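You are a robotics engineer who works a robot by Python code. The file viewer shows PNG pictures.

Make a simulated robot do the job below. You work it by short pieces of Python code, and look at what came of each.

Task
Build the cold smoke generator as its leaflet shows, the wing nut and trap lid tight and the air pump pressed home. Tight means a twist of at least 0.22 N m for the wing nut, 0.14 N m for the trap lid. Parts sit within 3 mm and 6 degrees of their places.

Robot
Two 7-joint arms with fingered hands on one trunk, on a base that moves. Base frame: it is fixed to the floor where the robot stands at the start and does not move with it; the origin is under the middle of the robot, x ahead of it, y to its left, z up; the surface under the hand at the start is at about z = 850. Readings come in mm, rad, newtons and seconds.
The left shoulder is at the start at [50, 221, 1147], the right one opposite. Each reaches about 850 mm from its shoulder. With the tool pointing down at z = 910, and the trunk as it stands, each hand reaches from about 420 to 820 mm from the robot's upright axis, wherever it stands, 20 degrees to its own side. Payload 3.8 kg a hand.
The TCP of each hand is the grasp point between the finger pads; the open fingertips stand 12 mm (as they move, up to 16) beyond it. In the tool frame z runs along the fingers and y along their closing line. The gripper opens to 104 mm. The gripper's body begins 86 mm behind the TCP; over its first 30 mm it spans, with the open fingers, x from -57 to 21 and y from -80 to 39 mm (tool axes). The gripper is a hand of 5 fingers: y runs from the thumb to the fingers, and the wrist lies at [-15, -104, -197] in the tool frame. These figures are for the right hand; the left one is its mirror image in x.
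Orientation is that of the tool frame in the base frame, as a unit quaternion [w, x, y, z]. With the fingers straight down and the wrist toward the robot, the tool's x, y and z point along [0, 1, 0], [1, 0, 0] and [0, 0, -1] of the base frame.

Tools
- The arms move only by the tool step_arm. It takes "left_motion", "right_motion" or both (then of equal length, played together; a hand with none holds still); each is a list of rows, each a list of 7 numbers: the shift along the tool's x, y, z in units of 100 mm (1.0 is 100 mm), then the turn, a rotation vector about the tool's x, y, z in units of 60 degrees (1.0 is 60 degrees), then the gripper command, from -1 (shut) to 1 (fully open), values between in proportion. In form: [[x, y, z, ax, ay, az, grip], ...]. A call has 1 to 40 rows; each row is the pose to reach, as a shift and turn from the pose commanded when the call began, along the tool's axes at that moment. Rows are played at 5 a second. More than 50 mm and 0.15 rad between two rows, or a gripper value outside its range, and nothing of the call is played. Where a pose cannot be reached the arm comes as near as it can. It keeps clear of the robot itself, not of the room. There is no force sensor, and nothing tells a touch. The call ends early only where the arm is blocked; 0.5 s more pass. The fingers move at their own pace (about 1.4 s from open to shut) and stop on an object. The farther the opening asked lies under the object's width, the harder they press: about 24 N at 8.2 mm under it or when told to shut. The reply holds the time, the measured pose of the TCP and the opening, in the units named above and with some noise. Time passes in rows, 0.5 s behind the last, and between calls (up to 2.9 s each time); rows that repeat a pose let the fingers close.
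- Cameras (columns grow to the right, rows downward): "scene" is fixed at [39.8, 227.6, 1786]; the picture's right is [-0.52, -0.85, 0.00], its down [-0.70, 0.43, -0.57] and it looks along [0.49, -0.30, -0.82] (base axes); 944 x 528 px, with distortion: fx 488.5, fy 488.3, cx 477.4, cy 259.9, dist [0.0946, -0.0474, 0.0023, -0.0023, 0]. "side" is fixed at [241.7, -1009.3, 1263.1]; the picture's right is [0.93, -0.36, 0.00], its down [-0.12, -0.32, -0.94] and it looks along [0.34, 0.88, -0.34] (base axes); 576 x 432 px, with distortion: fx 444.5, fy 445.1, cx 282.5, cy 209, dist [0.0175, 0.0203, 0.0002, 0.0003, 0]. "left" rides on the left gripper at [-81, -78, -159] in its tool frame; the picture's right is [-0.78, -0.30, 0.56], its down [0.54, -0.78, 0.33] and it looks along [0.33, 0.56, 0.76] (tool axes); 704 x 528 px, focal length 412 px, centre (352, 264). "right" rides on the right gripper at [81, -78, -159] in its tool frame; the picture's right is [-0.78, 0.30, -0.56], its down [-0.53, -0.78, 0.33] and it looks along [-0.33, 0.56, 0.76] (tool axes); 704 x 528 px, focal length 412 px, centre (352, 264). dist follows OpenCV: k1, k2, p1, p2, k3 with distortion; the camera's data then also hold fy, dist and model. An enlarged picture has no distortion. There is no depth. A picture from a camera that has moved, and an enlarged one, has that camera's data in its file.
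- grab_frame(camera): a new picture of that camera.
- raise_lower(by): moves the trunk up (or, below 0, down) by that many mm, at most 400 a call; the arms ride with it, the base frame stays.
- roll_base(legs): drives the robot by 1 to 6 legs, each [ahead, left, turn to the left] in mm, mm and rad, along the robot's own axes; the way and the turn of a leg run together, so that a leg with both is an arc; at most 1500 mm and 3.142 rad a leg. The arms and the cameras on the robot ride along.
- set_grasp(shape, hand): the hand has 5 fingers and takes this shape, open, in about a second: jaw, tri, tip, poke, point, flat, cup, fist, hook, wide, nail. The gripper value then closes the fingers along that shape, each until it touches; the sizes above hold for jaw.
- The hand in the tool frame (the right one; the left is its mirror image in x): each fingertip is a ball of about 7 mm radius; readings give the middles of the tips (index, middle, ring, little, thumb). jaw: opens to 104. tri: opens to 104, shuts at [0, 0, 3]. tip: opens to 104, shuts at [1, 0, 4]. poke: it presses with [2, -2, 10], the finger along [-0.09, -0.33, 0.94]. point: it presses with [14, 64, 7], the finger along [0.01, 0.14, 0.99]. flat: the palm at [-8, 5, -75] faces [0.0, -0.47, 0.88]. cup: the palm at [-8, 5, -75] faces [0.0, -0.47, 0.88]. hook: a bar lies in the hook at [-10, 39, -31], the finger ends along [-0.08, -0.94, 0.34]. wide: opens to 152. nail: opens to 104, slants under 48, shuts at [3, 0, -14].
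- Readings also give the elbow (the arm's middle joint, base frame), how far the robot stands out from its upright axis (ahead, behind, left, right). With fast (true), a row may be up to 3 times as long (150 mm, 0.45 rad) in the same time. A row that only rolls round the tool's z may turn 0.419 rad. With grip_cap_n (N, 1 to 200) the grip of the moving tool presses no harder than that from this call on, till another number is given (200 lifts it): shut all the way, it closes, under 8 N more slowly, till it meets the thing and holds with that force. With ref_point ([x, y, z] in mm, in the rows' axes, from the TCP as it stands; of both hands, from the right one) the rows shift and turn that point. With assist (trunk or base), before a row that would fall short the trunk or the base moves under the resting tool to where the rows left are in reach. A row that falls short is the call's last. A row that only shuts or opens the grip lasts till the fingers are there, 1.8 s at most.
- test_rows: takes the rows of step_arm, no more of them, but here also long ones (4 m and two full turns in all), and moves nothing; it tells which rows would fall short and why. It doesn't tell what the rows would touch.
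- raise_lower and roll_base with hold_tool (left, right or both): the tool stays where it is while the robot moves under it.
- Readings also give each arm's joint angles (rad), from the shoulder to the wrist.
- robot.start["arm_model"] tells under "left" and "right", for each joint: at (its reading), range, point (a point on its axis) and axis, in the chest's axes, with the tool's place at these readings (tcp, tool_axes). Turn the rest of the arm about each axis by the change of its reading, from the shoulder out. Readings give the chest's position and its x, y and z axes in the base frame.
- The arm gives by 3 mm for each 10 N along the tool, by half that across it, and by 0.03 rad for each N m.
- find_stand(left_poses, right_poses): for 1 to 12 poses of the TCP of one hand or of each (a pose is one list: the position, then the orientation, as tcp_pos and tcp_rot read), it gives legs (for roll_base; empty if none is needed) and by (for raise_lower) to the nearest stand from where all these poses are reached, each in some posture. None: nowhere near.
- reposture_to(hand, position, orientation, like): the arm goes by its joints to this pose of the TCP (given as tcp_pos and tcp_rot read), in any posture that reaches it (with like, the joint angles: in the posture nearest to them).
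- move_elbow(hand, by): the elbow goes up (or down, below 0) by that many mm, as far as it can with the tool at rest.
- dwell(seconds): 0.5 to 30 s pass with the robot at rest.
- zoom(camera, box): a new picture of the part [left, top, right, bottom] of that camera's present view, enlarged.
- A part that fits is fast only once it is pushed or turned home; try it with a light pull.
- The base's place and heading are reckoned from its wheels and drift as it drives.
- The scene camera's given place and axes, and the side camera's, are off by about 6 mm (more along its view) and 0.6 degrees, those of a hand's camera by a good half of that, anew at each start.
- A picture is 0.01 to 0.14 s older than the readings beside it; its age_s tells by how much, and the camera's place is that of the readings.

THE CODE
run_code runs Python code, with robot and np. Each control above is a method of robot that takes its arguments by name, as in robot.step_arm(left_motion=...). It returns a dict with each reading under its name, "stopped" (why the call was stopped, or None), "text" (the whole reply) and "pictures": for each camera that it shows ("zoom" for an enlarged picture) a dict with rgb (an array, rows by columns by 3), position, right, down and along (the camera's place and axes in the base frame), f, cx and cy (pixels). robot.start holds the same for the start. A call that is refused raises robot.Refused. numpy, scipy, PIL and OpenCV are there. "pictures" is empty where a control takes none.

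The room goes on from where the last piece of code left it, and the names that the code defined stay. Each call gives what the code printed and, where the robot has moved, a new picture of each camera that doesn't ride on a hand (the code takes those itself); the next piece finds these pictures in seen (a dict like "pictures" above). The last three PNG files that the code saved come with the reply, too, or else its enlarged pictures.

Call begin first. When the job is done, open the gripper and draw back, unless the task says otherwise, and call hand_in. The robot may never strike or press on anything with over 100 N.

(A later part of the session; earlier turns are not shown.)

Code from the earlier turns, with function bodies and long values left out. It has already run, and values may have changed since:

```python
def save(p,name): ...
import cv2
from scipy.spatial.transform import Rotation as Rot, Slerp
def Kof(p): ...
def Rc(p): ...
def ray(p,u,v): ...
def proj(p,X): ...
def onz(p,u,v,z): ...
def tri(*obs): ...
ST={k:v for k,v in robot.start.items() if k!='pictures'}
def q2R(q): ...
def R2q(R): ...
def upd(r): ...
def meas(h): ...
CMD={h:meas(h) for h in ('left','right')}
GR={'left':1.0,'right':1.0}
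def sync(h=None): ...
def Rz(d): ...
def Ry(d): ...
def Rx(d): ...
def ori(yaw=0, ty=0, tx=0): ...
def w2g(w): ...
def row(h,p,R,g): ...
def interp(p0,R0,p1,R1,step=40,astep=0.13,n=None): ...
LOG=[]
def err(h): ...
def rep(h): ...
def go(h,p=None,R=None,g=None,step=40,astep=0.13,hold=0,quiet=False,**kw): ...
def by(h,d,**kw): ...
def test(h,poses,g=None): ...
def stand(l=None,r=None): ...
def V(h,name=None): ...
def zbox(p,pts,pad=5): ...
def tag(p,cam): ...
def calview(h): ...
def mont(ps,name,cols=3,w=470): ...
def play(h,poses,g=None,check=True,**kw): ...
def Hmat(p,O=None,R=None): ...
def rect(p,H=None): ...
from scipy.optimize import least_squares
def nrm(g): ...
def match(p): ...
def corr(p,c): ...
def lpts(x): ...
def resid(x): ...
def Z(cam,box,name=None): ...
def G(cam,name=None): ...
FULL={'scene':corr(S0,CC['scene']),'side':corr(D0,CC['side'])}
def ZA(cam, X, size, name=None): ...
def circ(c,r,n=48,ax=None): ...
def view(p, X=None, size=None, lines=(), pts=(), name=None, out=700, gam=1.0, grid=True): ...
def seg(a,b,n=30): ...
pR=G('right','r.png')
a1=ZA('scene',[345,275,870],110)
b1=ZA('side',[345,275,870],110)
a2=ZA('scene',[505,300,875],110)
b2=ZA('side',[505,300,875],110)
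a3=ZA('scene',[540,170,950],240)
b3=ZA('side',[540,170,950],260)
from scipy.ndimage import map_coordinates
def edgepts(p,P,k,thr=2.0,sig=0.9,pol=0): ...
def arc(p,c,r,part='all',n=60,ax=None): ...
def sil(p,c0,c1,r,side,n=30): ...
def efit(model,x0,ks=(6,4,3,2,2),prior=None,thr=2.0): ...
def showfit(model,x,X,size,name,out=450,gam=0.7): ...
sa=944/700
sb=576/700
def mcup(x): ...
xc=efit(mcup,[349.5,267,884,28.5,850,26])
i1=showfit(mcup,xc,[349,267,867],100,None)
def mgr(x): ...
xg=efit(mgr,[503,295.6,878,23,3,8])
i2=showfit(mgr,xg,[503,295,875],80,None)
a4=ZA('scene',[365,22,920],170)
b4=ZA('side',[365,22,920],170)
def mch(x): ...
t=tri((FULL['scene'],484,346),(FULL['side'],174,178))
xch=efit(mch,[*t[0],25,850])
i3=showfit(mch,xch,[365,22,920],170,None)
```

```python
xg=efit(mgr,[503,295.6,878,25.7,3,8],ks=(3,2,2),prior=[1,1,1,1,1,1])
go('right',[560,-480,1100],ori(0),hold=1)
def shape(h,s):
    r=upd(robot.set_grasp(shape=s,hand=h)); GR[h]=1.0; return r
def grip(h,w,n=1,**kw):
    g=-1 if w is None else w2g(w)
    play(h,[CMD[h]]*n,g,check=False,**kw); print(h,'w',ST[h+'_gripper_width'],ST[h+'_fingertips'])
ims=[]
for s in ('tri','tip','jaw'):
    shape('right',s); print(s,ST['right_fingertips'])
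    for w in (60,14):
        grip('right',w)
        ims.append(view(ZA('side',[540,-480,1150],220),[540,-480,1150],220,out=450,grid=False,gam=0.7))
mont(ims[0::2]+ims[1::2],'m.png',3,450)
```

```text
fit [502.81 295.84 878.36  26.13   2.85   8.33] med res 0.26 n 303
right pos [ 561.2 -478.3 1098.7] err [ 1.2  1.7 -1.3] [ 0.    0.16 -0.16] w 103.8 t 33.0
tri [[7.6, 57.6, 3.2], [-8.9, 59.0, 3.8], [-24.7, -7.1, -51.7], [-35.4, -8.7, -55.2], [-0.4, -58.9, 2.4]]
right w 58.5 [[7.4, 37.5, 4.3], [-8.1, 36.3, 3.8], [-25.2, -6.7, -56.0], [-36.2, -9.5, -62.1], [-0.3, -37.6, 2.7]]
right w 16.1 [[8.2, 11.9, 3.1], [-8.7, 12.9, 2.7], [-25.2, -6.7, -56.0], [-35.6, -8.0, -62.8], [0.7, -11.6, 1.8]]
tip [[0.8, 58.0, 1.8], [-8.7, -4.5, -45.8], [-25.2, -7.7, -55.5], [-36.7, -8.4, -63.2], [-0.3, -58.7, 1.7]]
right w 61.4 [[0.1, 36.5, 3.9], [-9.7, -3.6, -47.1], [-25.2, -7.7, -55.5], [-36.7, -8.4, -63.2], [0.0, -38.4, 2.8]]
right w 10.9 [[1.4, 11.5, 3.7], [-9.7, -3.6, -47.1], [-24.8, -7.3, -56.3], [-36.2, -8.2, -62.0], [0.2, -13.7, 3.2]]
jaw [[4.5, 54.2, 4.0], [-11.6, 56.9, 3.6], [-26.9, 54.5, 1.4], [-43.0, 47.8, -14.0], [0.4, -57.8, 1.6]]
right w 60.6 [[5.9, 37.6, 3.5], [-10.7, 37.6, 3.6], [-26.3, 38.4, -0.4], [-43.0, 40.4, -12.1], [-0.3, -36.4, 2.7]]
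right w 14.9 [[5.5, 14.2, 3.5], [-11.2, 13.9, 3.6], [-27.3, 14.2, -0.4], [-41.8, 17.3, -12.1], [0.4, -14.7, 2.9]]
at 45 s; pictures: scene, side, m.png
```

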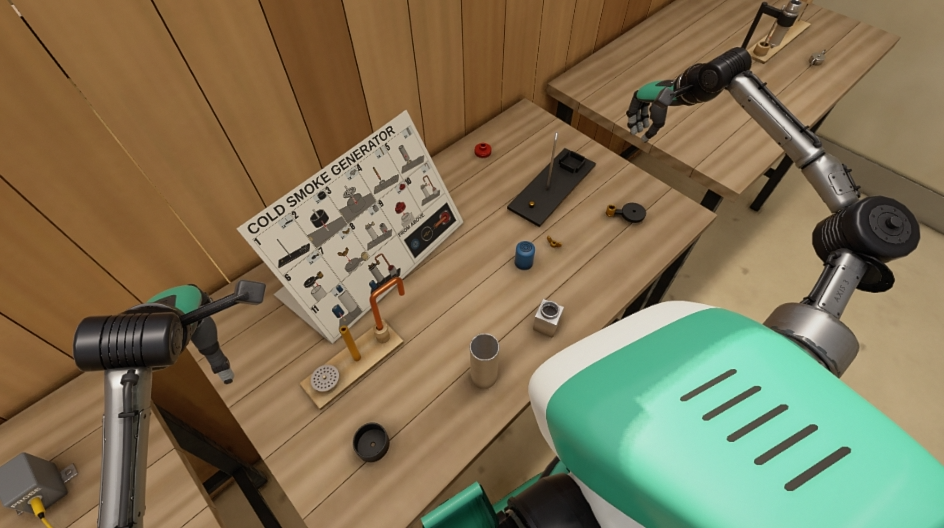

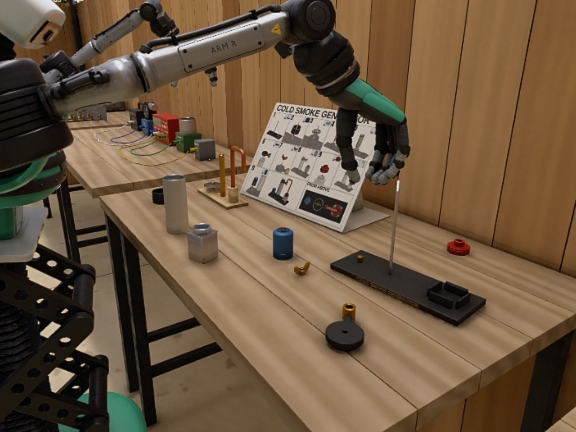

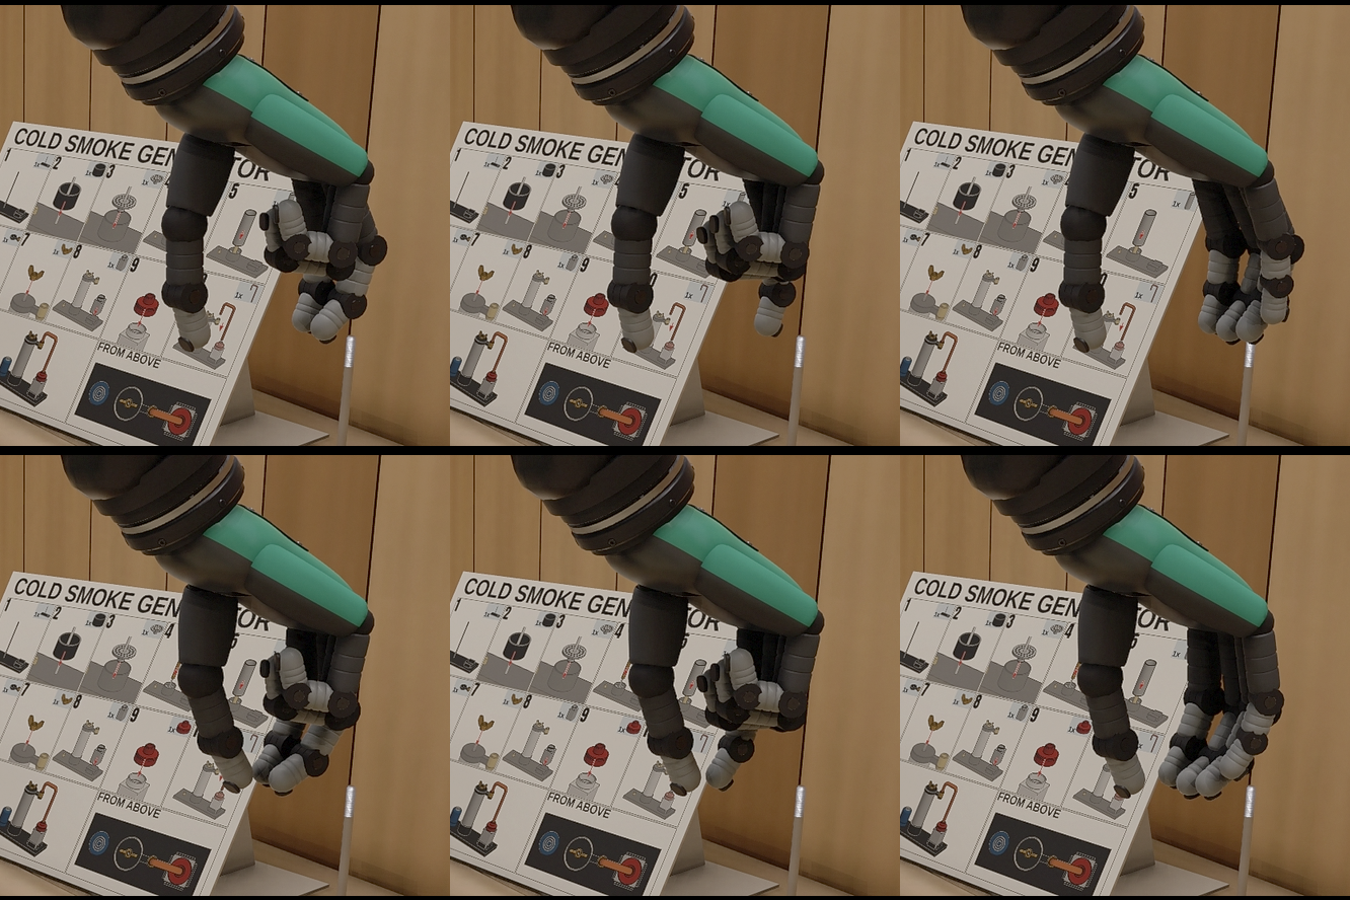

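```python
ROD=np.array([699.3,-370.3,1049.1])
for yaw in (0,20,45):
    R=ori(yaw,-25)
    print(yaw,'rod',stand(l=[([*ROD[:2],z],R) for z in (885,1000,1100,1190)]))
    print(yaw,'cup',stand(l=[([350,267,z],R) for z in (873,950)]))
    print(yaw,'grate',stand(l=[([503,296,z],R) for z in (877,950)]))
    print(yaw,'all',stand(l=[([503,296,877],R),([350,267,873],R)]+[([*ROD[:2],z],R) for z in (885,1100)]))
```

```text
0 rod legs: [[150.0, -300.0, 0.0]]
by: 0.0
0 cup legs: []
by: 100.0
0 grate legs: []
by: 0.0
0 all legs: [[150.0, -225.0, 0.0]]
by: 0.0
20 rod legs: [[150.0, -300.0, 0.0]]
by: 0.0
20 cup legs: []
by: 100.0
20 grate legs: []
by: 0.0
20 all legs: [[150.0, -225.0, 0.0]]
by: 0.0
45 rod legs: [[150.0, -300.0, 0.0]]
by: 0.0
45 cup legs: []
by: 200.0
45 grate legs: []
by: 0.0
45 all legs: [[150.0, -300.0, 0.0]]
by: 0.0
at 45 s; pictures: scene, side
```

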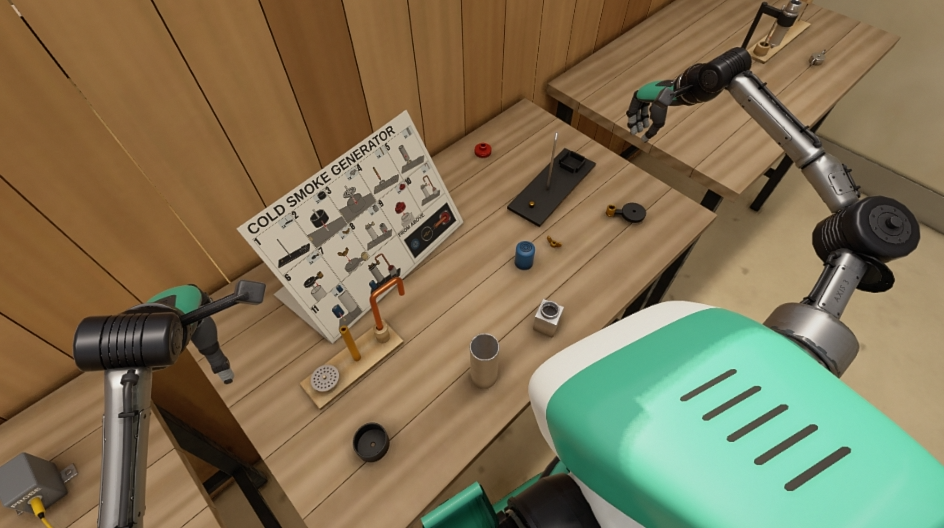

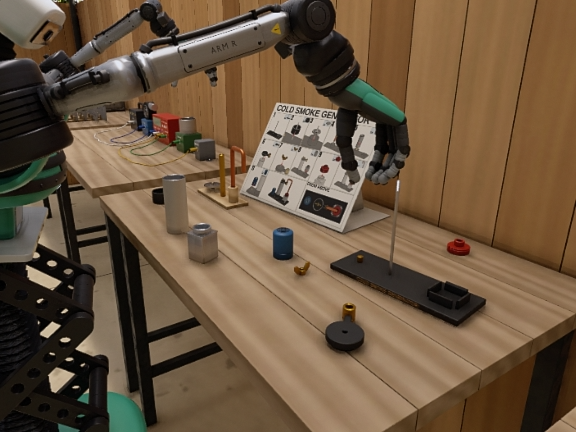

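```python
AM=robot.start['arm_model']
def fk(h,q):
    m=AM[h]; T=np.eye(4); pts=[]
    for a,p,d in zip(m['axis'],m['point'],np.array(q)-m['at']):
        a=np.array(a)/np.linalg.norm(a); R=Rot.from_rotvec(a*d).as_matrix(); M=np.eye(4);M[:3,:3]=R;M[:3,3]=p-R@p
        pts.append(T[:3,:3]@p+T[:3,3]); T=T@M
    return T[:3,:3]@m['tcp']+T[:3,3],T[:3,:3]@np.array(m['tool_axes']).T,np.array(pts)
def chest(): return np.array(ST['chest position']),np.array(ST['chest axes']).T
def fkb(h,q,C=None):
    c,Rr=chest() if C is None else C; p,R,pts=fk(h,q); return c+Rr@p,Rr@R,c+pts@Rr.T
for h in('left','right'): print(fkb(h,ST[h+'_joint angles'])[0],meas(h)[0],fkb(h,ST[h+'_joint angles'])[2][3],ST[h+'_elbow'])
def ik(h,p,R,q0,C=None,wm=0.02):
    rg=np.array(AM[h]['range']); mid=rg.mean(1); hw=(rg[:,1]-rg[:,0])/2
    def f(q):
        a,b,_=fkb(h,q,C); return np.r_[(a-p)/5,Rot.from_matrix(R.T@b).as_rotvec()*60,wm*20*((q-mid)/hw)**3]
    s=least_squares(f,np.clip(q0,rg[:,0]+1e-3,rg[:,1]-1e-3),bounds=(rg[:,0],rg[:,1]),max_nfev=40)
    return s.x,np.linalg.norm(s.fun[:6])*5,np.min(np.minimum(s.x-rg[:,0],rg[:,1]-s.x))
c0,Rc0=chest()
for bx,by_ in [(0,-300),(40,-400),(40,-500),(0,-450)]:
  for yaw,ty in [(0,-25),(30,-25),(30,-60),(20,-90)]:
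    C=(c0+[bx,by_,0],Rc0); q=np.array(ST['left_joint angles']); o=[]
    for z in (1190,1080,980,885):
        q,e,m=ik('left',np.array([*ROD[:2],z]),ori(yaw,ty),q,C); o.append((round(e),round(m,2)))
    print(bx,by_,yaw,ty,o,q)
```

```text
[ 480.55  379.28 1171.3 ] [ 481.2  378.7 1169.9] [ 114.16  502.67 1200.86] [114.8, 500.3, 1199.9]
[ 561.57 -476.66 1098.18] [ 561.3 -478.3 1098.8] [ 142.79 -493.81 1199.21] [141.0, -494.4, 1200.8]
0 -300 0 -25 [(0, np.float64(0.3)), (0, np.float64(0.5)), (0, np.float64(0.54)), (0, np.float64(0.52))] [ 1.41  0.11 -1.28  0.9   0.97 -0.84  0.96]
0 -300 30 -25 [(0, np.float64(0.25)), (0, np.float64(0.42)), (0, np.float64(0.45)), (0, np.float64(0.42))] [ 1.42  0.02 -1.33  0.95  0.55 -1.14  1.7 ]
0 -300 30 -60 [(0, np.float64(0.72)), (0, np.float64(0.7)), (0, np.float64(0.62)), (0, np.float64(0.53))] [ 0.89  0.13 -0.83  1.27  0.01 -0.69  1.89]
0 -300 20 -90 [(0, np.float64(0.6)), (0, np.float64(0.58)), (0, np.float64(0.54)), (0, np.float64(0.6))] [ 0.92  0.2  -1.02  0.99  1.14  0.19  1.2 ]
40 -400 0 -25 [(0, np.float64(0.72)), (0, np.float64(0.85)), (0, np.float64(0.92)), (0, np.float64(0.88))] [ 1.24  0.48 -1.12  1.36  0.91 -0.95  0.96]
40 -400 30 -25 [(0, np.float64(0.59)), (0, np.float64(0.65)), (0, np.float64(0.69)), (0, np.float64(0.75))] [ 1.24  0.4  -1.18  1.45  0.48 -1.26  1.67]
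40 -400 30 -60 [(0, np.float64(0.83)), (0, np.float64(0.74)), (0, np.float64(0.77)), (0, np.float64(0.72))] [ 0.63  0.32 -0.58  1.62  0.17 -0.73  1.62]
40 -400 20 -90 [(0, np.float64(0.15)), (0, np.float64(0.35)), (0, np.float64(0.72)), (0, np.float64(1.01))] [ 0.95  0.6  -1.24  1.34  1.47  0.3   1.11]
40 -500 0 -25 [(0, np.float64(0.7)), (0, np.float64(0.85)), (0, np.float64(0.97)), (0, np.float64(1.08))] [ 1.17  0.68 -1.01  1.41  1.06 -0.93  0.75]
40 -500 30 -25 [(0, np.float64(0.66)), (0, np.float64(0.69)), (0, np.float64(0.76)), (0, np.float64(0.83))] [ 1.18  0.64 -1.1   1.57  0.58 -1.18  1.55]
40 -500 30 -60 [(0, np.float64(0.79)), (0, np.float64(0.7)), (0, np.float64(0.73)), (0, np.float64(0.85))] [ 0.63  0.63 -0.6   1.66  0.45 -0.6   1.6 ]
40 -500 20 -90 [(0, np.float64(0.49)), (0, np.float64(0.81)), (0, np.float64(0.95)), (0, np.float64(1.18))] [ 0.95  0.79 -1.24  1.33  0.99  0.36  1.69]
0 -450 0 -25 [(0, np.float64(0.72)), (0, np.float64(0.86)), (0, np.float64(0.9)), (0, np.float64(0.86))] [ 1.27  0.46 -1.06  1.15  1.04 -0.9   0.72]
0 -450 30 -25 [(0, np.float64(0.7)), (0, np.float64(0.71)), (0, np.float64(0.78)), (0, np.float64(0.83))] [ 1.27  0.43 -1.15  1.31  0.56 -1.14  1.54]
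0 -450 30 -60 [(0, np.float64(0.98)), (0, np.float64(0.89)), (0, np.float64(0.92)), (0, np.float64(0.88))] [ 0.79  0.48 -0.71  1.46  0.37 -0.6   1.64]
0 -450 20 -90 [(0, np.float64(0.49)), (0, np.float64(0.7)), (0, np.float64(1.13)), (0, np.float64(1.0))] [ 1.04  0.59 -1.28  1.13  0.97  0.33  1.7 ]
at 45 s; pictures: none, as the robot has not moved
```

```python
go('right',[430,-300,1130],ori(20),g=1)
for yaw in (-90,-60,-40,-20,0,20):
    R=ori(yaw,-25); q=np.array(ST['left_joint angles']);o=[]
    for z in (1050,950,873):
        q,e,m=ik('left',np.array([350,267,z]),R,q); o.append((round(e),float(round(m,2))))
    print(yaw,o,q,test('left',[(np.array([350,267,z]),R) for z in (1050,950,873)]).split('\n')[0])
```

```text
right pos [ 430.1 -300.2 1126.8] err [ 0.1 -0.2 -3.2] [-0.36 -0.31 -0.3 ] w 96.5 t 46.5
-90 [(0, 0.26), (0, 0.4), (0, 0.5)] [ 1.07  1.29 -1.11  1.79  2.13 -1.51 -1.02] every row is in reach
-60 [(0, 0.51), (0, 0.49), (0, 0.54)] [ 0.01  1.44 -0.09  1.98  2.11 -1.17 -0.7 ] every row is in reach
-40 [(0, 0.36), (0, 0.33), (0, 0.38)] [ 1.16  1.72 -1.37  2.14  2.19 -0.78 -0.52] every row is in reach
-20 [(0, 0.18), (0, 0.15), (0, 0.21)] [ 1.14  1.86 -1.42  2.31  1.95 -0.5  -0.09] every row is in reach
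0 [(0, 0.01), (6, 0.0), (0, 0.04)] [ 0.87  1.97 -1.25  2.48  1.12 -0.29  0.97] left hand would fall short: row 2, 3 (row 2: joint 4 at its end (1 is at the shoulder); short by 85.0 mm and 0.0 rad; another posture of the arm reaches the last pose; with assist the robot looks for a place from which the rows are in reach)
20 [(32, 0.0), (44, 0.0), (27, 0.0)] [ 1.22  1.9  -1.59  2.51  0.64 -0.55  1.59] left hand would fall short: row 1, 2, 3 (row 1: joint 4 at its end (1 is at the shoulder); short by 38.0 mm and 0.087 rad; the last pose is in reach with the trunk moved by 50.0 mm; with assist the robot looks for a place from which the rows are in reach)
at 50 s; pictures: scene, side
```

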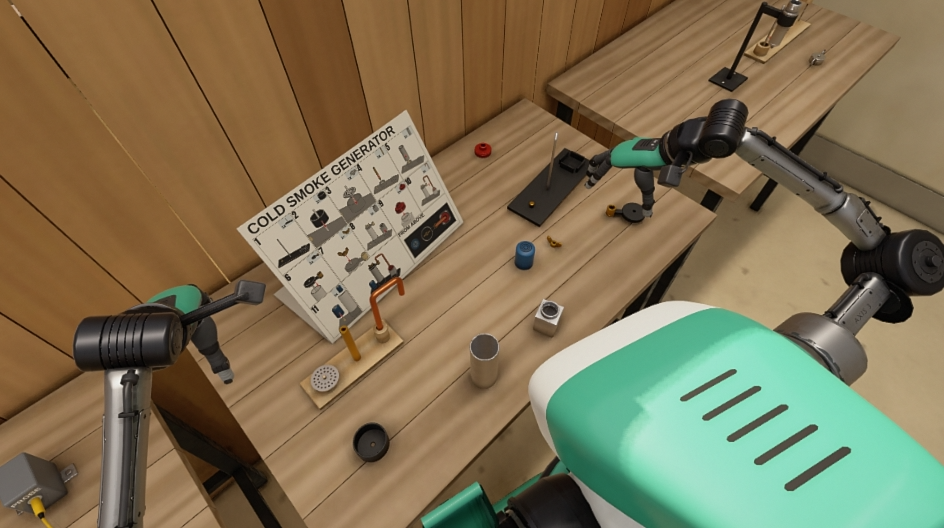

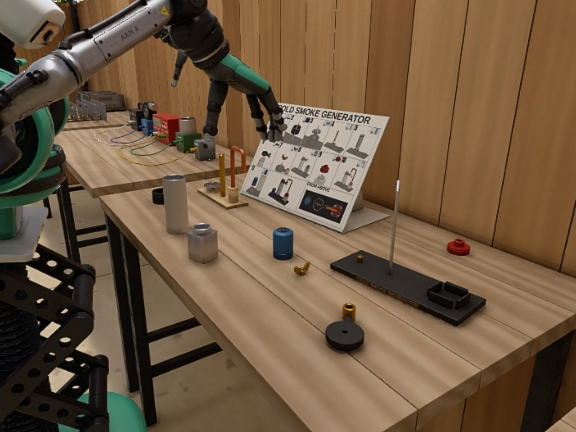

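```python
def tcp_for(c,R,loc=(0,0,3.3)): return np.array(c,float)-R@np.array(loc,float)
def tips(h):
    p,R=meas(h); return p+np.array(ST[h+'_fingertips'])@R.T
shape('left','tri')
Rg=ori(-40,-25); CUP=np.array([349.7,267.1,850.])
go('left',tcp_for(CUP+[0,0,200],Rg),Rg,g=w2g(84))
go('left',tcp_for(CUP+[0,0,60],Rg),Rg,step=25,hold=2)
print(tips('left'),ST['left_fingertips'])
p=G('left'); view(p,lines=[circ(CUP+[0,0,33],29.8),circ(CUP+[0,0,3],4.2)],pts=list(tips('left')),name='l.png',out=900,gam=0.7)
```

```text
left pos [ 350.8  266.2 1055.9] err [ 0.2  -1.97  2.91] [-0.14 -0.09  0.07] w 85.0 t 55.7
left pos [349.8 269.1 912.2] err [-0.8   0.93 -0.79] [-0.08 -0.16  0.23] w 85.0 t 58.1
[[382.16 229.98 913.07]
 [392.45 242.61 904.71]
 [373.99 309.28 951.82]
 [381.4  319.44 952.48]
 [310.94 299.93 909.07]] [[-8.8, 49.9, 3.3], [9.5, 49.7, 4.0], [25.3, -7.0, -55.5], [36.4, -7.8, -61.4], [0.2, -49.6, 3.2]]
at 59 s; pictures: scene, side, l.png
```

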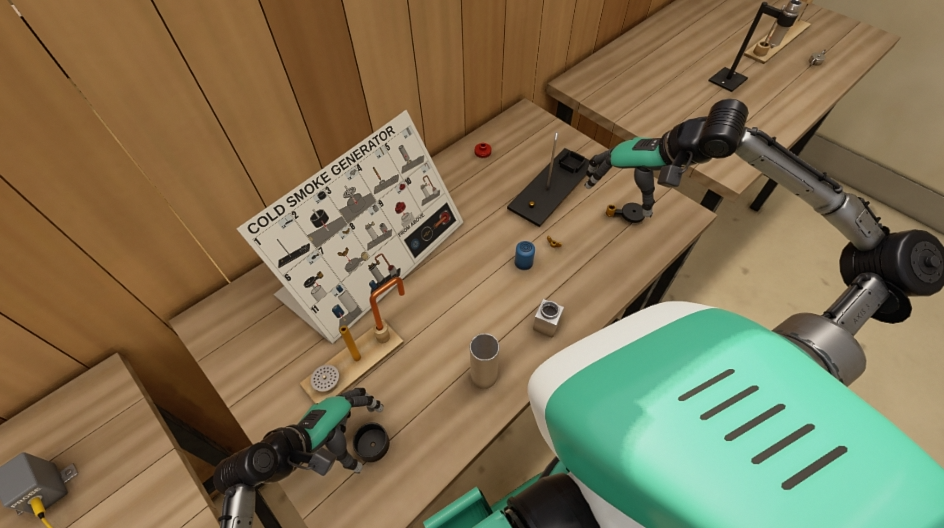

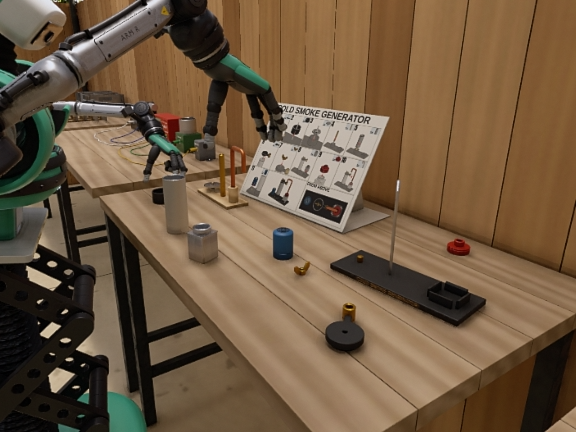

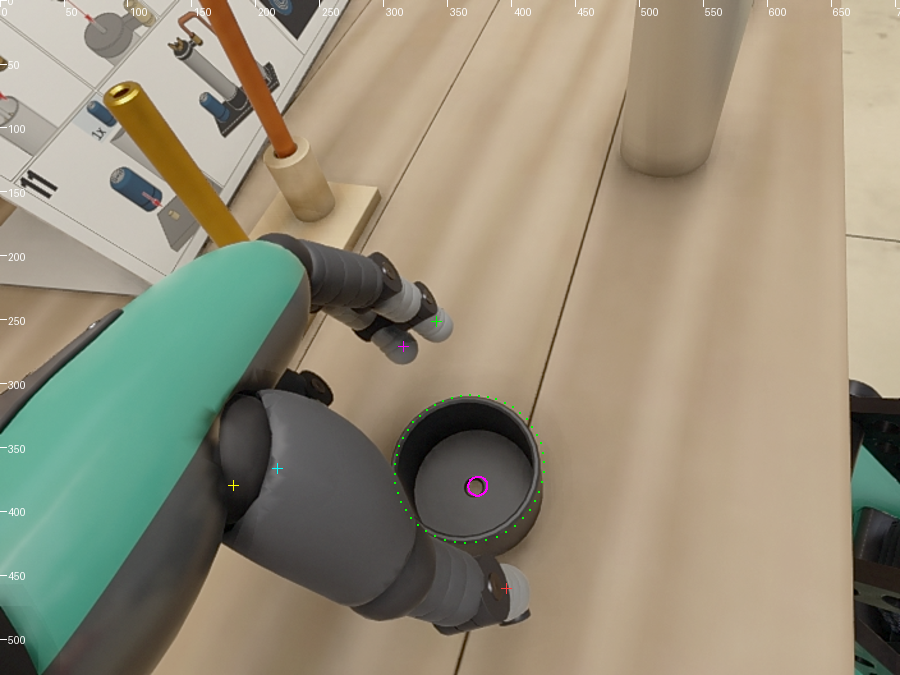

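```python
def settle(h,p,R=None,tol=0.6,it=3,**kw):
    p=np.array(p,float); R=CMD[h][1] if R is None else R
    for i in range(it):
        e=p-meas(h)[0]
        if np.linalg.norm(e)<tol: break
        if np.linalg.norm(e)>6: print('settle: large error',e); break
        go(h,CMD[h][0]+0.8*e,R,hold=1,quiet=True,**kw)
    print(h,'settled',meas(h)[0],'off',meas(h)[0]-p,'rot',np.degrees(Rot.from_matrix(meas(h)[1]@R.T).as_rotvec()))
t=tcp_for(CUP+[0,0,20],Rg)
go('left',t,Rg,step=12,hold=1); settle('left',t)
grip('left',64); grip('left',None,n=2,grip_cap_n=16)
rep('left')
by('left',[0,0,40],step=10,hold=1)
print(ST['left_fingertips'])
p,R=meas('left'); c=p+R@[0,0,3.3]
ph=ZA('left',c,110); ps=ZA('scene',c,110); pd=ZA('side',c,110)
mont([view(q,c,110,lines=[circ(c+[0,0,13],29.8),circ(c+[0,0,-20],29.8),circ(c+[0,0,-17],4.2)],out=450,gam=0.7) for q in (ph,ps,pd)],'m.png',3,450)
```

```text
left pos [351.  267.1 872.7] err [ 0.4  -1.07 -0.29] [-0.09  0.08  0.08] w 85.0 t 62.1
left settled [350.  267.8 873.2] off [-0.6  -0.37  0.21] rot [-0.12 -0.06  0.22]
left w 63.1 [[-8.8, 39.2, 3.8], [8.5, 39.4, 3.6], [25.3, -7.0, -55.5], [37.3, -7.9, -60.9], [-0.2, -40.1, 2.7]]
left w 52.1 [[-8.7, 32.7, 3.8], [8.4, 33.7, 3.3], [24.8, -8.0, -59.5], [35.5, -8.1, -65.6], [0.7, -34.3, 2.9]]
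left pos [349.9 267.8 873.3] err [ 0.67 -0.05  1.21] [-0.12 -0.06  0.22] w 52.1 t 68.2
left pos [349.1 267.8 911.5] err [-0.13 -0.05 -0.59] [-0.07  0.09  0.18] w 51.1 t 70.0
[[-8.7, 32.7, 3.8], [9.2, 33.6, 4.7], [25.3, -4.2, -66.1], [37.3, -5.7, -71.1], [0.7, -34.3, 2.9]]
at 72 s; pictures: scene, side, m.png
```

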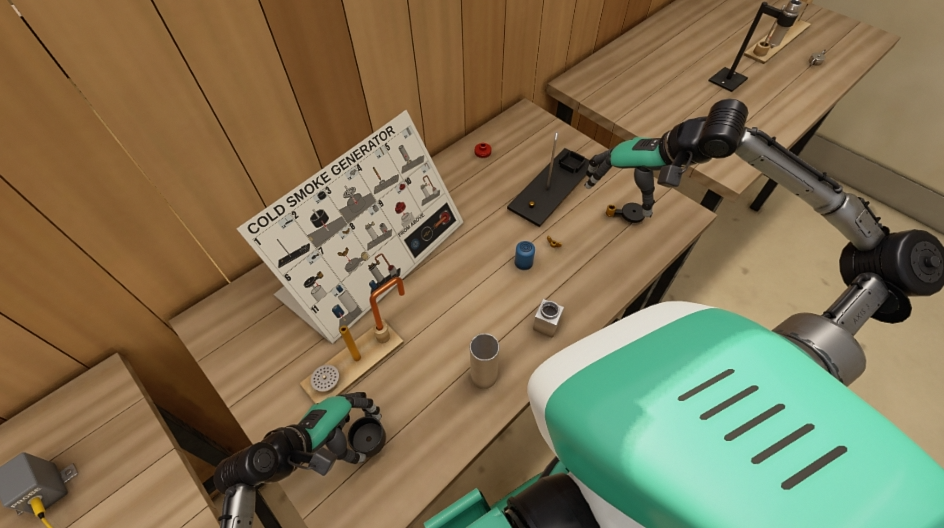

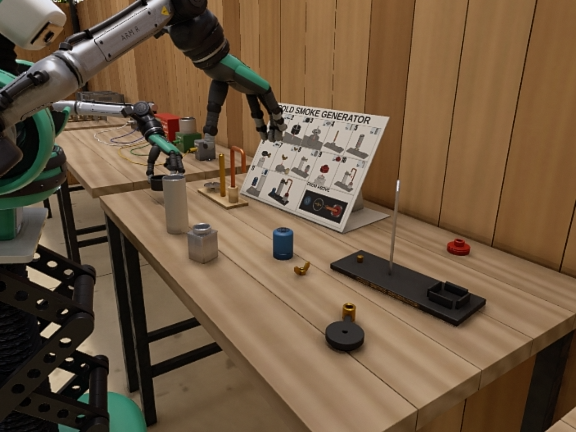

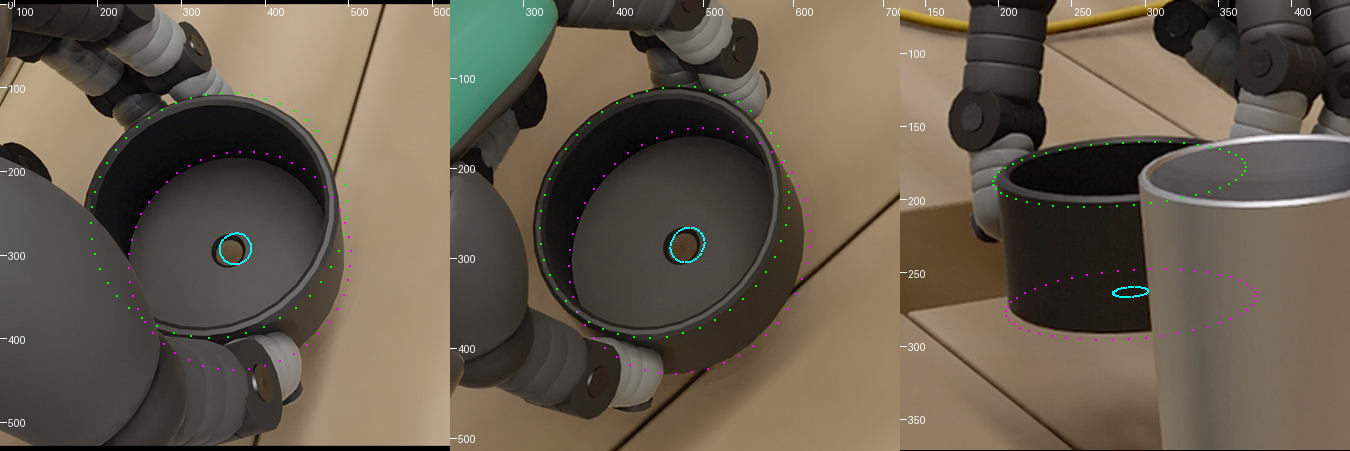

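```python
go('left',tcp_for([350,267,1120],Rg),Rg)
Rp=ori(20,-25)
go('left',tcp_for([560,200,1150],Rp),Rp,hold=1)
a=ZA('scene',[705,-400,900],230); b=ZA('side',[705,-400,900],250); c=ZA('right',[705,-400,900],300)
save(a,'z1.png');save(b,'z2.png');save(c,'z3.png')
for uv in [(124,215.5),(349,263.5),(344,337.5),(103.5,309.5)]: print(onz(pR,*uv,862))
```

```text
left pos [ 352.5  267.7 1123.5] err [ 1.6  -0.37  0.51] [ 0.02 -0.11  0.21] w 0.0 t 75.6
left pos [ 560.1  199.3 1154.7] err [ 0.58 -2.01  1.71] [ 0.07 -0.27  0.17] w 0.0 t 78.5
[ 706.24 -252.67  862.  ]
[ 806.01 -503.19  862.  ]
[ 714.3  -539.63  862.  ]
[ 614.92 -289.52  862.  ]
at 80 s; pictures: scene, side, z1.png, z2.png, z3.png
```

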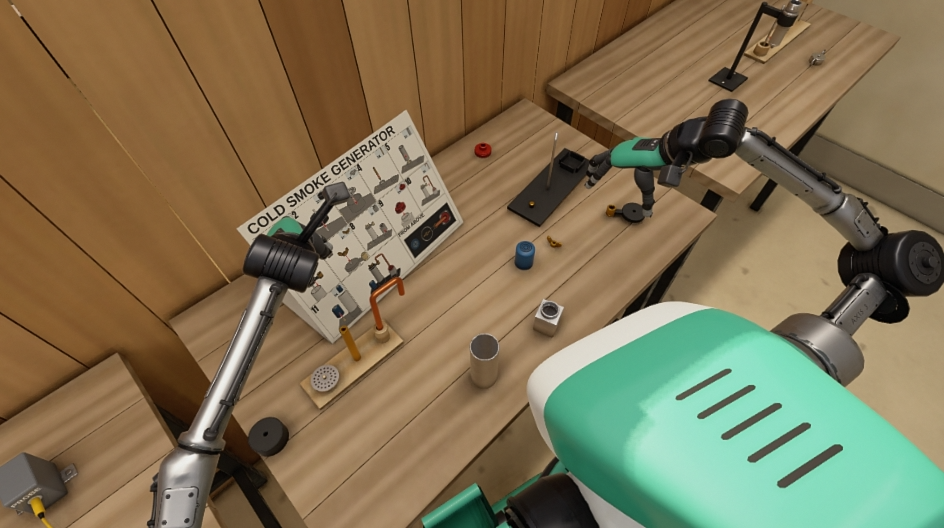

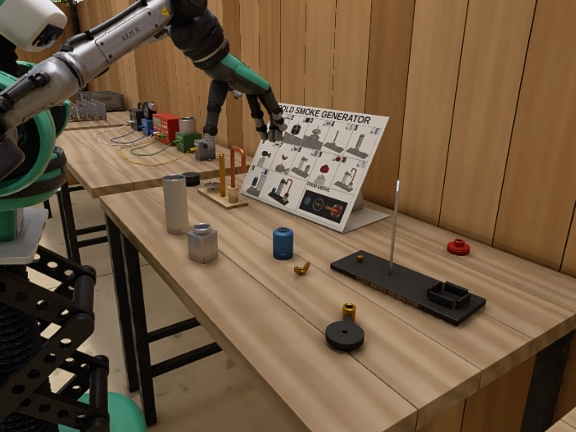

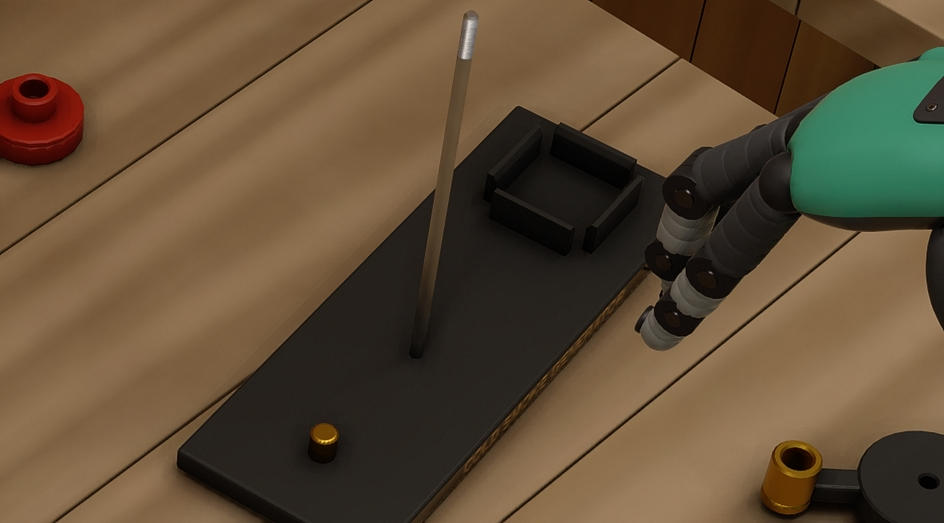

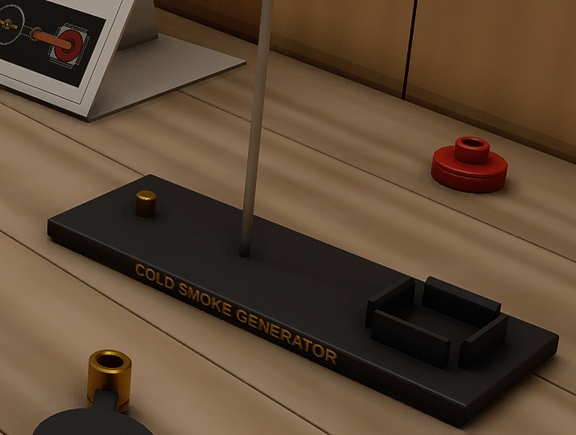

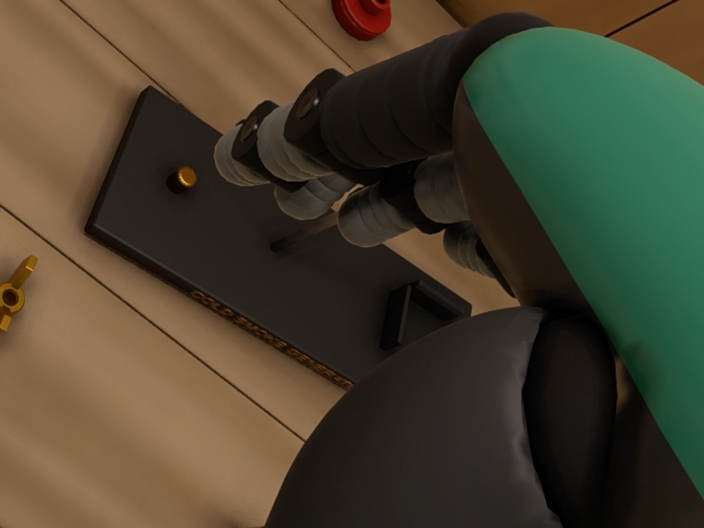

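```python
print(LOG[-2]); 
t=onz(FULL['scene'],268,435,875);print(t)
a1=ZA('scene',t,130,'z1.png'); b1=ZA('side',t,160,'z2.png')
```

```text
clock: 75.6
left_tcp_pos: [352.5, 267.7, 1123.5]
left_tcp_rot: [0.092, 0.884, 0.414, -0.195]
left_gripper_width: 0.0
left_shape: tri
left_fingertips: [[-9.1, 9.0, 5.5], [8.9, 7.7, 3.7], [25.7, -6.2, -54.7], [35.4, -7.7, -62.2], [-0.1, -7.1, 2.9]]
left_joint angles: [2.283, 1.646, -1.637, 2.065, 2.271, -1.428, 0.003]
left_elbow: [58.9, 512.8, 1148.0]
right_tcp_pos: [431.5, -300.5, 1126.6]
right_tcp_rot: [0.001, 0.576, 0.818, -0.001]
right_gripper_width: 96.5
right_shape: jaw
right_fingertips: [[6.2, 57.1, 3.0], [-10.5, 59.2, 3.1], [-28.3, 59.8, 0.4], [-43.0, 56.0, -19.1], [-0.2, -58.9, 1.4]]
right_joint angles: [-0.569, 1.648, 1.269, 2.1, 1.723, -1.393, 0.304]
right_elbow: [90.1, -509.9, 1177.7]
left joints allow a turn about the tool's z of: [1.745, -2.618]
trunk travel left (down, up): [-220.0, 237.0]
robot x, y, heading: [1.4, 0.9, -0.002]
stands out: [509.0, 316.0, 577.0, 577.0]
chest position: [11.6, 0.4, 1148.5]
chest axes: [[0.9894, 0.0001, -0.145], [0.0, 1.0, 0.0001], [0.145, -0.0001, 0.9894]]
[454.77 418.1  875.  ]
at 83 s; pictures: z1.png, z2.png
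```

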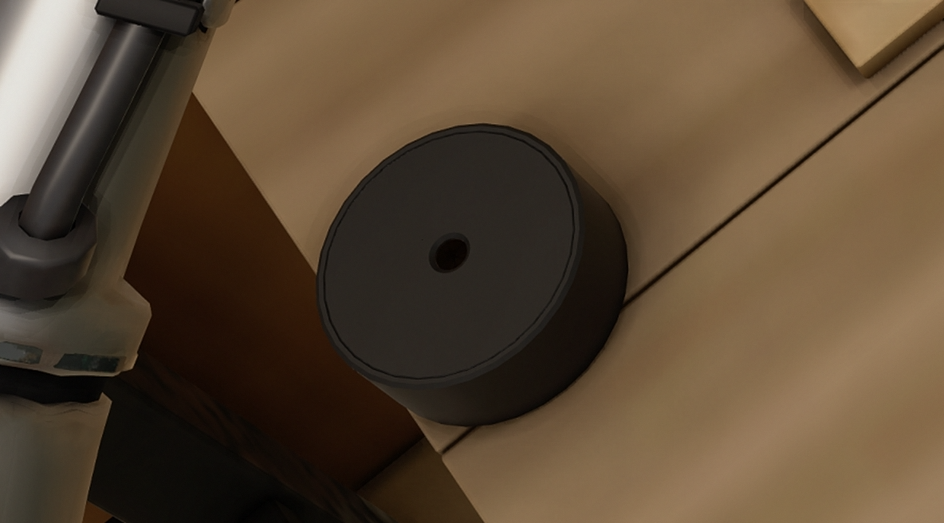

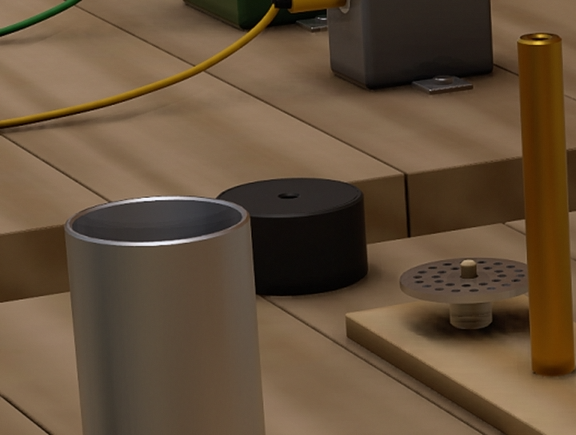

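```python
c=tri((a1,450,252),(b1,288,194));print(c)
def cylmodel(views,parts=None):
    # x: x,y,z_top,r,height, tiltx, tilty
    def m(x):
        A=Rot.from_rotvec(np.radians([x[5],x[6],0])).as_matrix() if len(x)>5 else np.eye(3)
        c=np.array(x[:3]);c0=c-A[:,2]*x[4];o=[]
        for p in views: o+=[(p,arc(p,c,x[3],'back',ax=A)),(p,arc(p,c0,x[3],'front',ax=A)),(p,sil(p,c0,c,x[3],1,15)),(p,sil(p,c0,c,x[3],-1,15))]
        return o
    return m
grip('left',84)
R0=ori(0)
go('left',[455,380,1130],R0)
go('left',tcp_for([*c[0][:2],960],R0),R0,hold=2)
ph=ZA('left',c[0],120); ps=ZA('scene',c[0],120); pd=ZA('side',c[0],120)
m=cylmodel([ph,a1,b1]); xc=efit(m,[*c[0],29.3,33]); showfit(m,xc,c[0]-[0,0,15],100,'m.png')
print([onz(a1,*uv,850) for uv in[(192,94),(316,275),(440,454),(482,520)]])
```

```text
(array([455.55, 419.27, 883.85]), array([0.36, 0.36]))
left w 82.0 [[-9.2, 48.8, 3.9], [8.1, 49.4, 4.0], [24.7, -7.0, -56.5], [35.6, -7.8, -61.9], [0.5, -50.2, 3.1]]
left pos [ 455.8  378.1 1128.5] err [ 0.8 -1.9 -1.5] [ 0.16  0.   -0.08] w 82.1 t 88.2
left pos [457.3 420.7 962.9] err [ 1.75  1.43 -0.4 ] [0.24 0.08 0.  ] w 82.1 t 90.5
fit [455.67 419.69 882.76  29.89  33.2 ] med res 0.26 n 416
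[array([539.92, 468.97, 850.  ]), array([481.71, 455.27, 850.  ]), array([426.93, 442.14, 850.  ]), array([407.86, 438.19, 850.  ])]
at 92 s; pictures: scene, side, m.png
```

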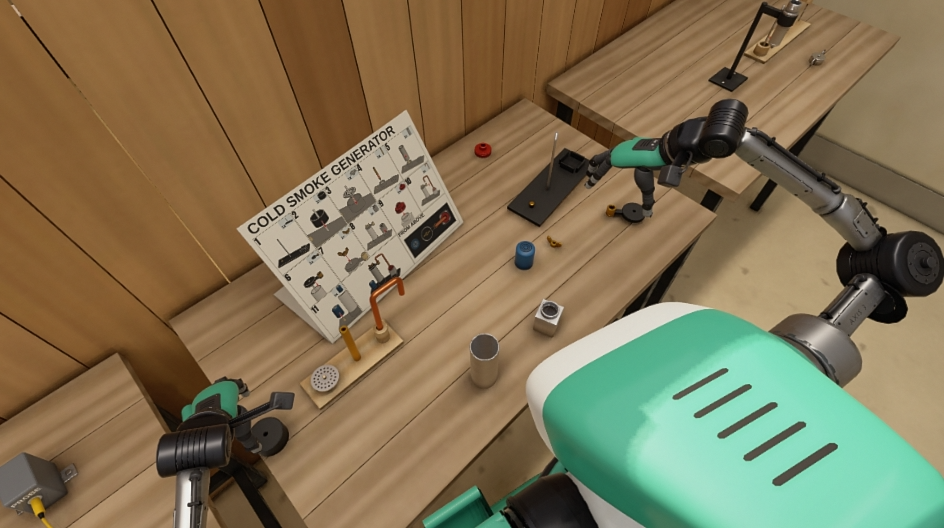

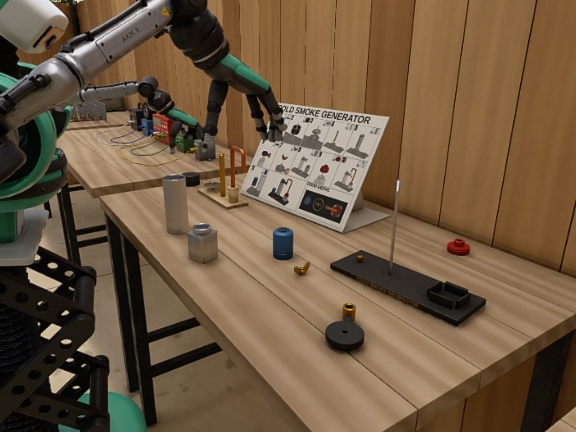

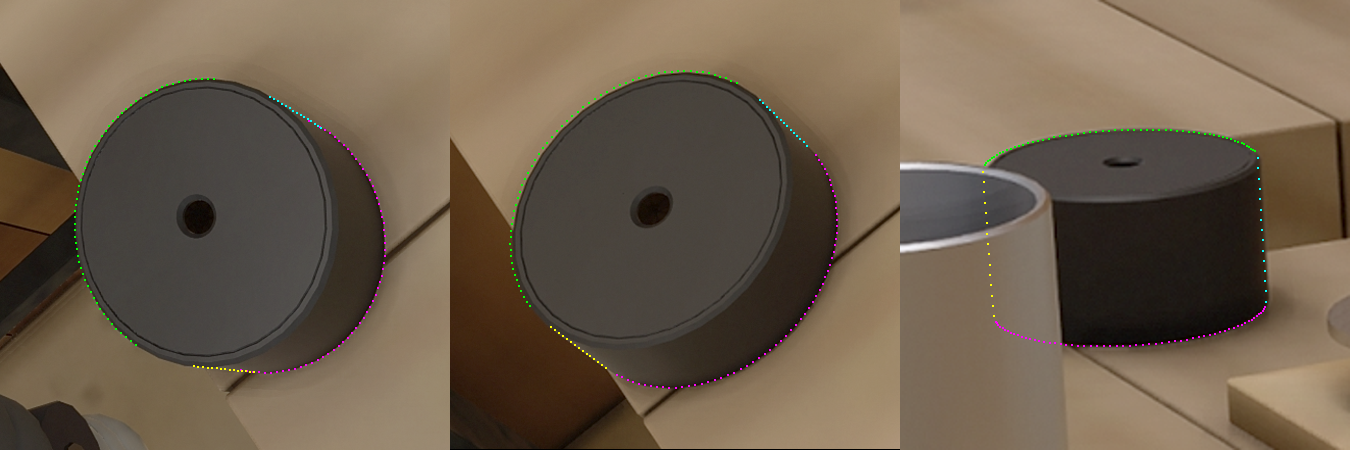

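```python
CUP=np.array([455.7,419.7,850.])
R0=ori(10)
t=tcp_for(CUP+[0,0,60],R0); go('left',t,R0,step=20,hold=1); settle('left',t)
go('left',CMD['left'][0]+[0,0,-44],R0,step=10,hold=1); settle('left',tcp_for(CUP+[0,0,16],R0))
ims=[]
for w in (66,61,57,53):
    grip('left',w,n=3,grip_cap_n=200)
    ph=ZA('left',CUP+[0,0,20],110); ims.append(view(ph,CUP+[0,0,20],110,lines=[circ(CUP+[0,0,33],29.9)],pts=list(tips('left')[[0,1,4]]),out=450,gam=0.7,grid=False))
    pd=ZA('side',CUP+[0,0,20],110); ims.append(view(pd,CUP+[0,0,20],110,lines=[circ(CUP+[0,0,33],29.9)],pts=list(tips('left')[[0,1,4]]),out=450,gam=0.7,grid=False))
mont(ims[0::2]+ims[1::2],'m.png',4,380)
```

```text
left pos [457.2 420.1 913.8] err [1.5 0.4 0.5] [-0.03  0.32 -0.18] w 82.1 t 95.4
left settled [454.9 418.3 913.6] off [-0.8 -1.4  0.3] rot [ 0.13  0.34 -0.34]
left pos [456.3 416.6 869.1] err [ 1.72 -2.14  0.12] [ 0.13  0.34 -0.34] w 82.1 t 100.5
left settled [456.  419.3 868.8] off [ 0.3 -0.4 -0.5] rot [ 0.13  0.34 -0.34]
left w 66.3 [[-8.5, 40.1, 4.6], [8.8, 39.9, 4.4], [24.7, -7.0, -55.1], [35.6, -7.8, -61.9], [-0.5, -41.3, 3.0]]
left w 61.1 [[-9.3, 37.6, 4.3], [9.0, 38.4, 4.5], [24.7, -7.0, -55.1], [36.3, -7.0, -61.3], [0.3, -37.2, 2.6]]
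left w 57.6 [[-9.2, 34.6, 4.2], [9.4, 35.9, 3.6], [24.7, -7.0, -55.1], [37.6, -8.1, -61.2], [-0.1, -36.9, 2.9]]
left w 53.9 [[-9.5, 33.8, 3.5], [9.6, 35.1, 3.8], [24.4, -5.7, -61.4], [36.2, -7.6, -67.3], [-0.4, -36.4, 2.7]]
at 114 s; pictures: scene, side, m.png
```

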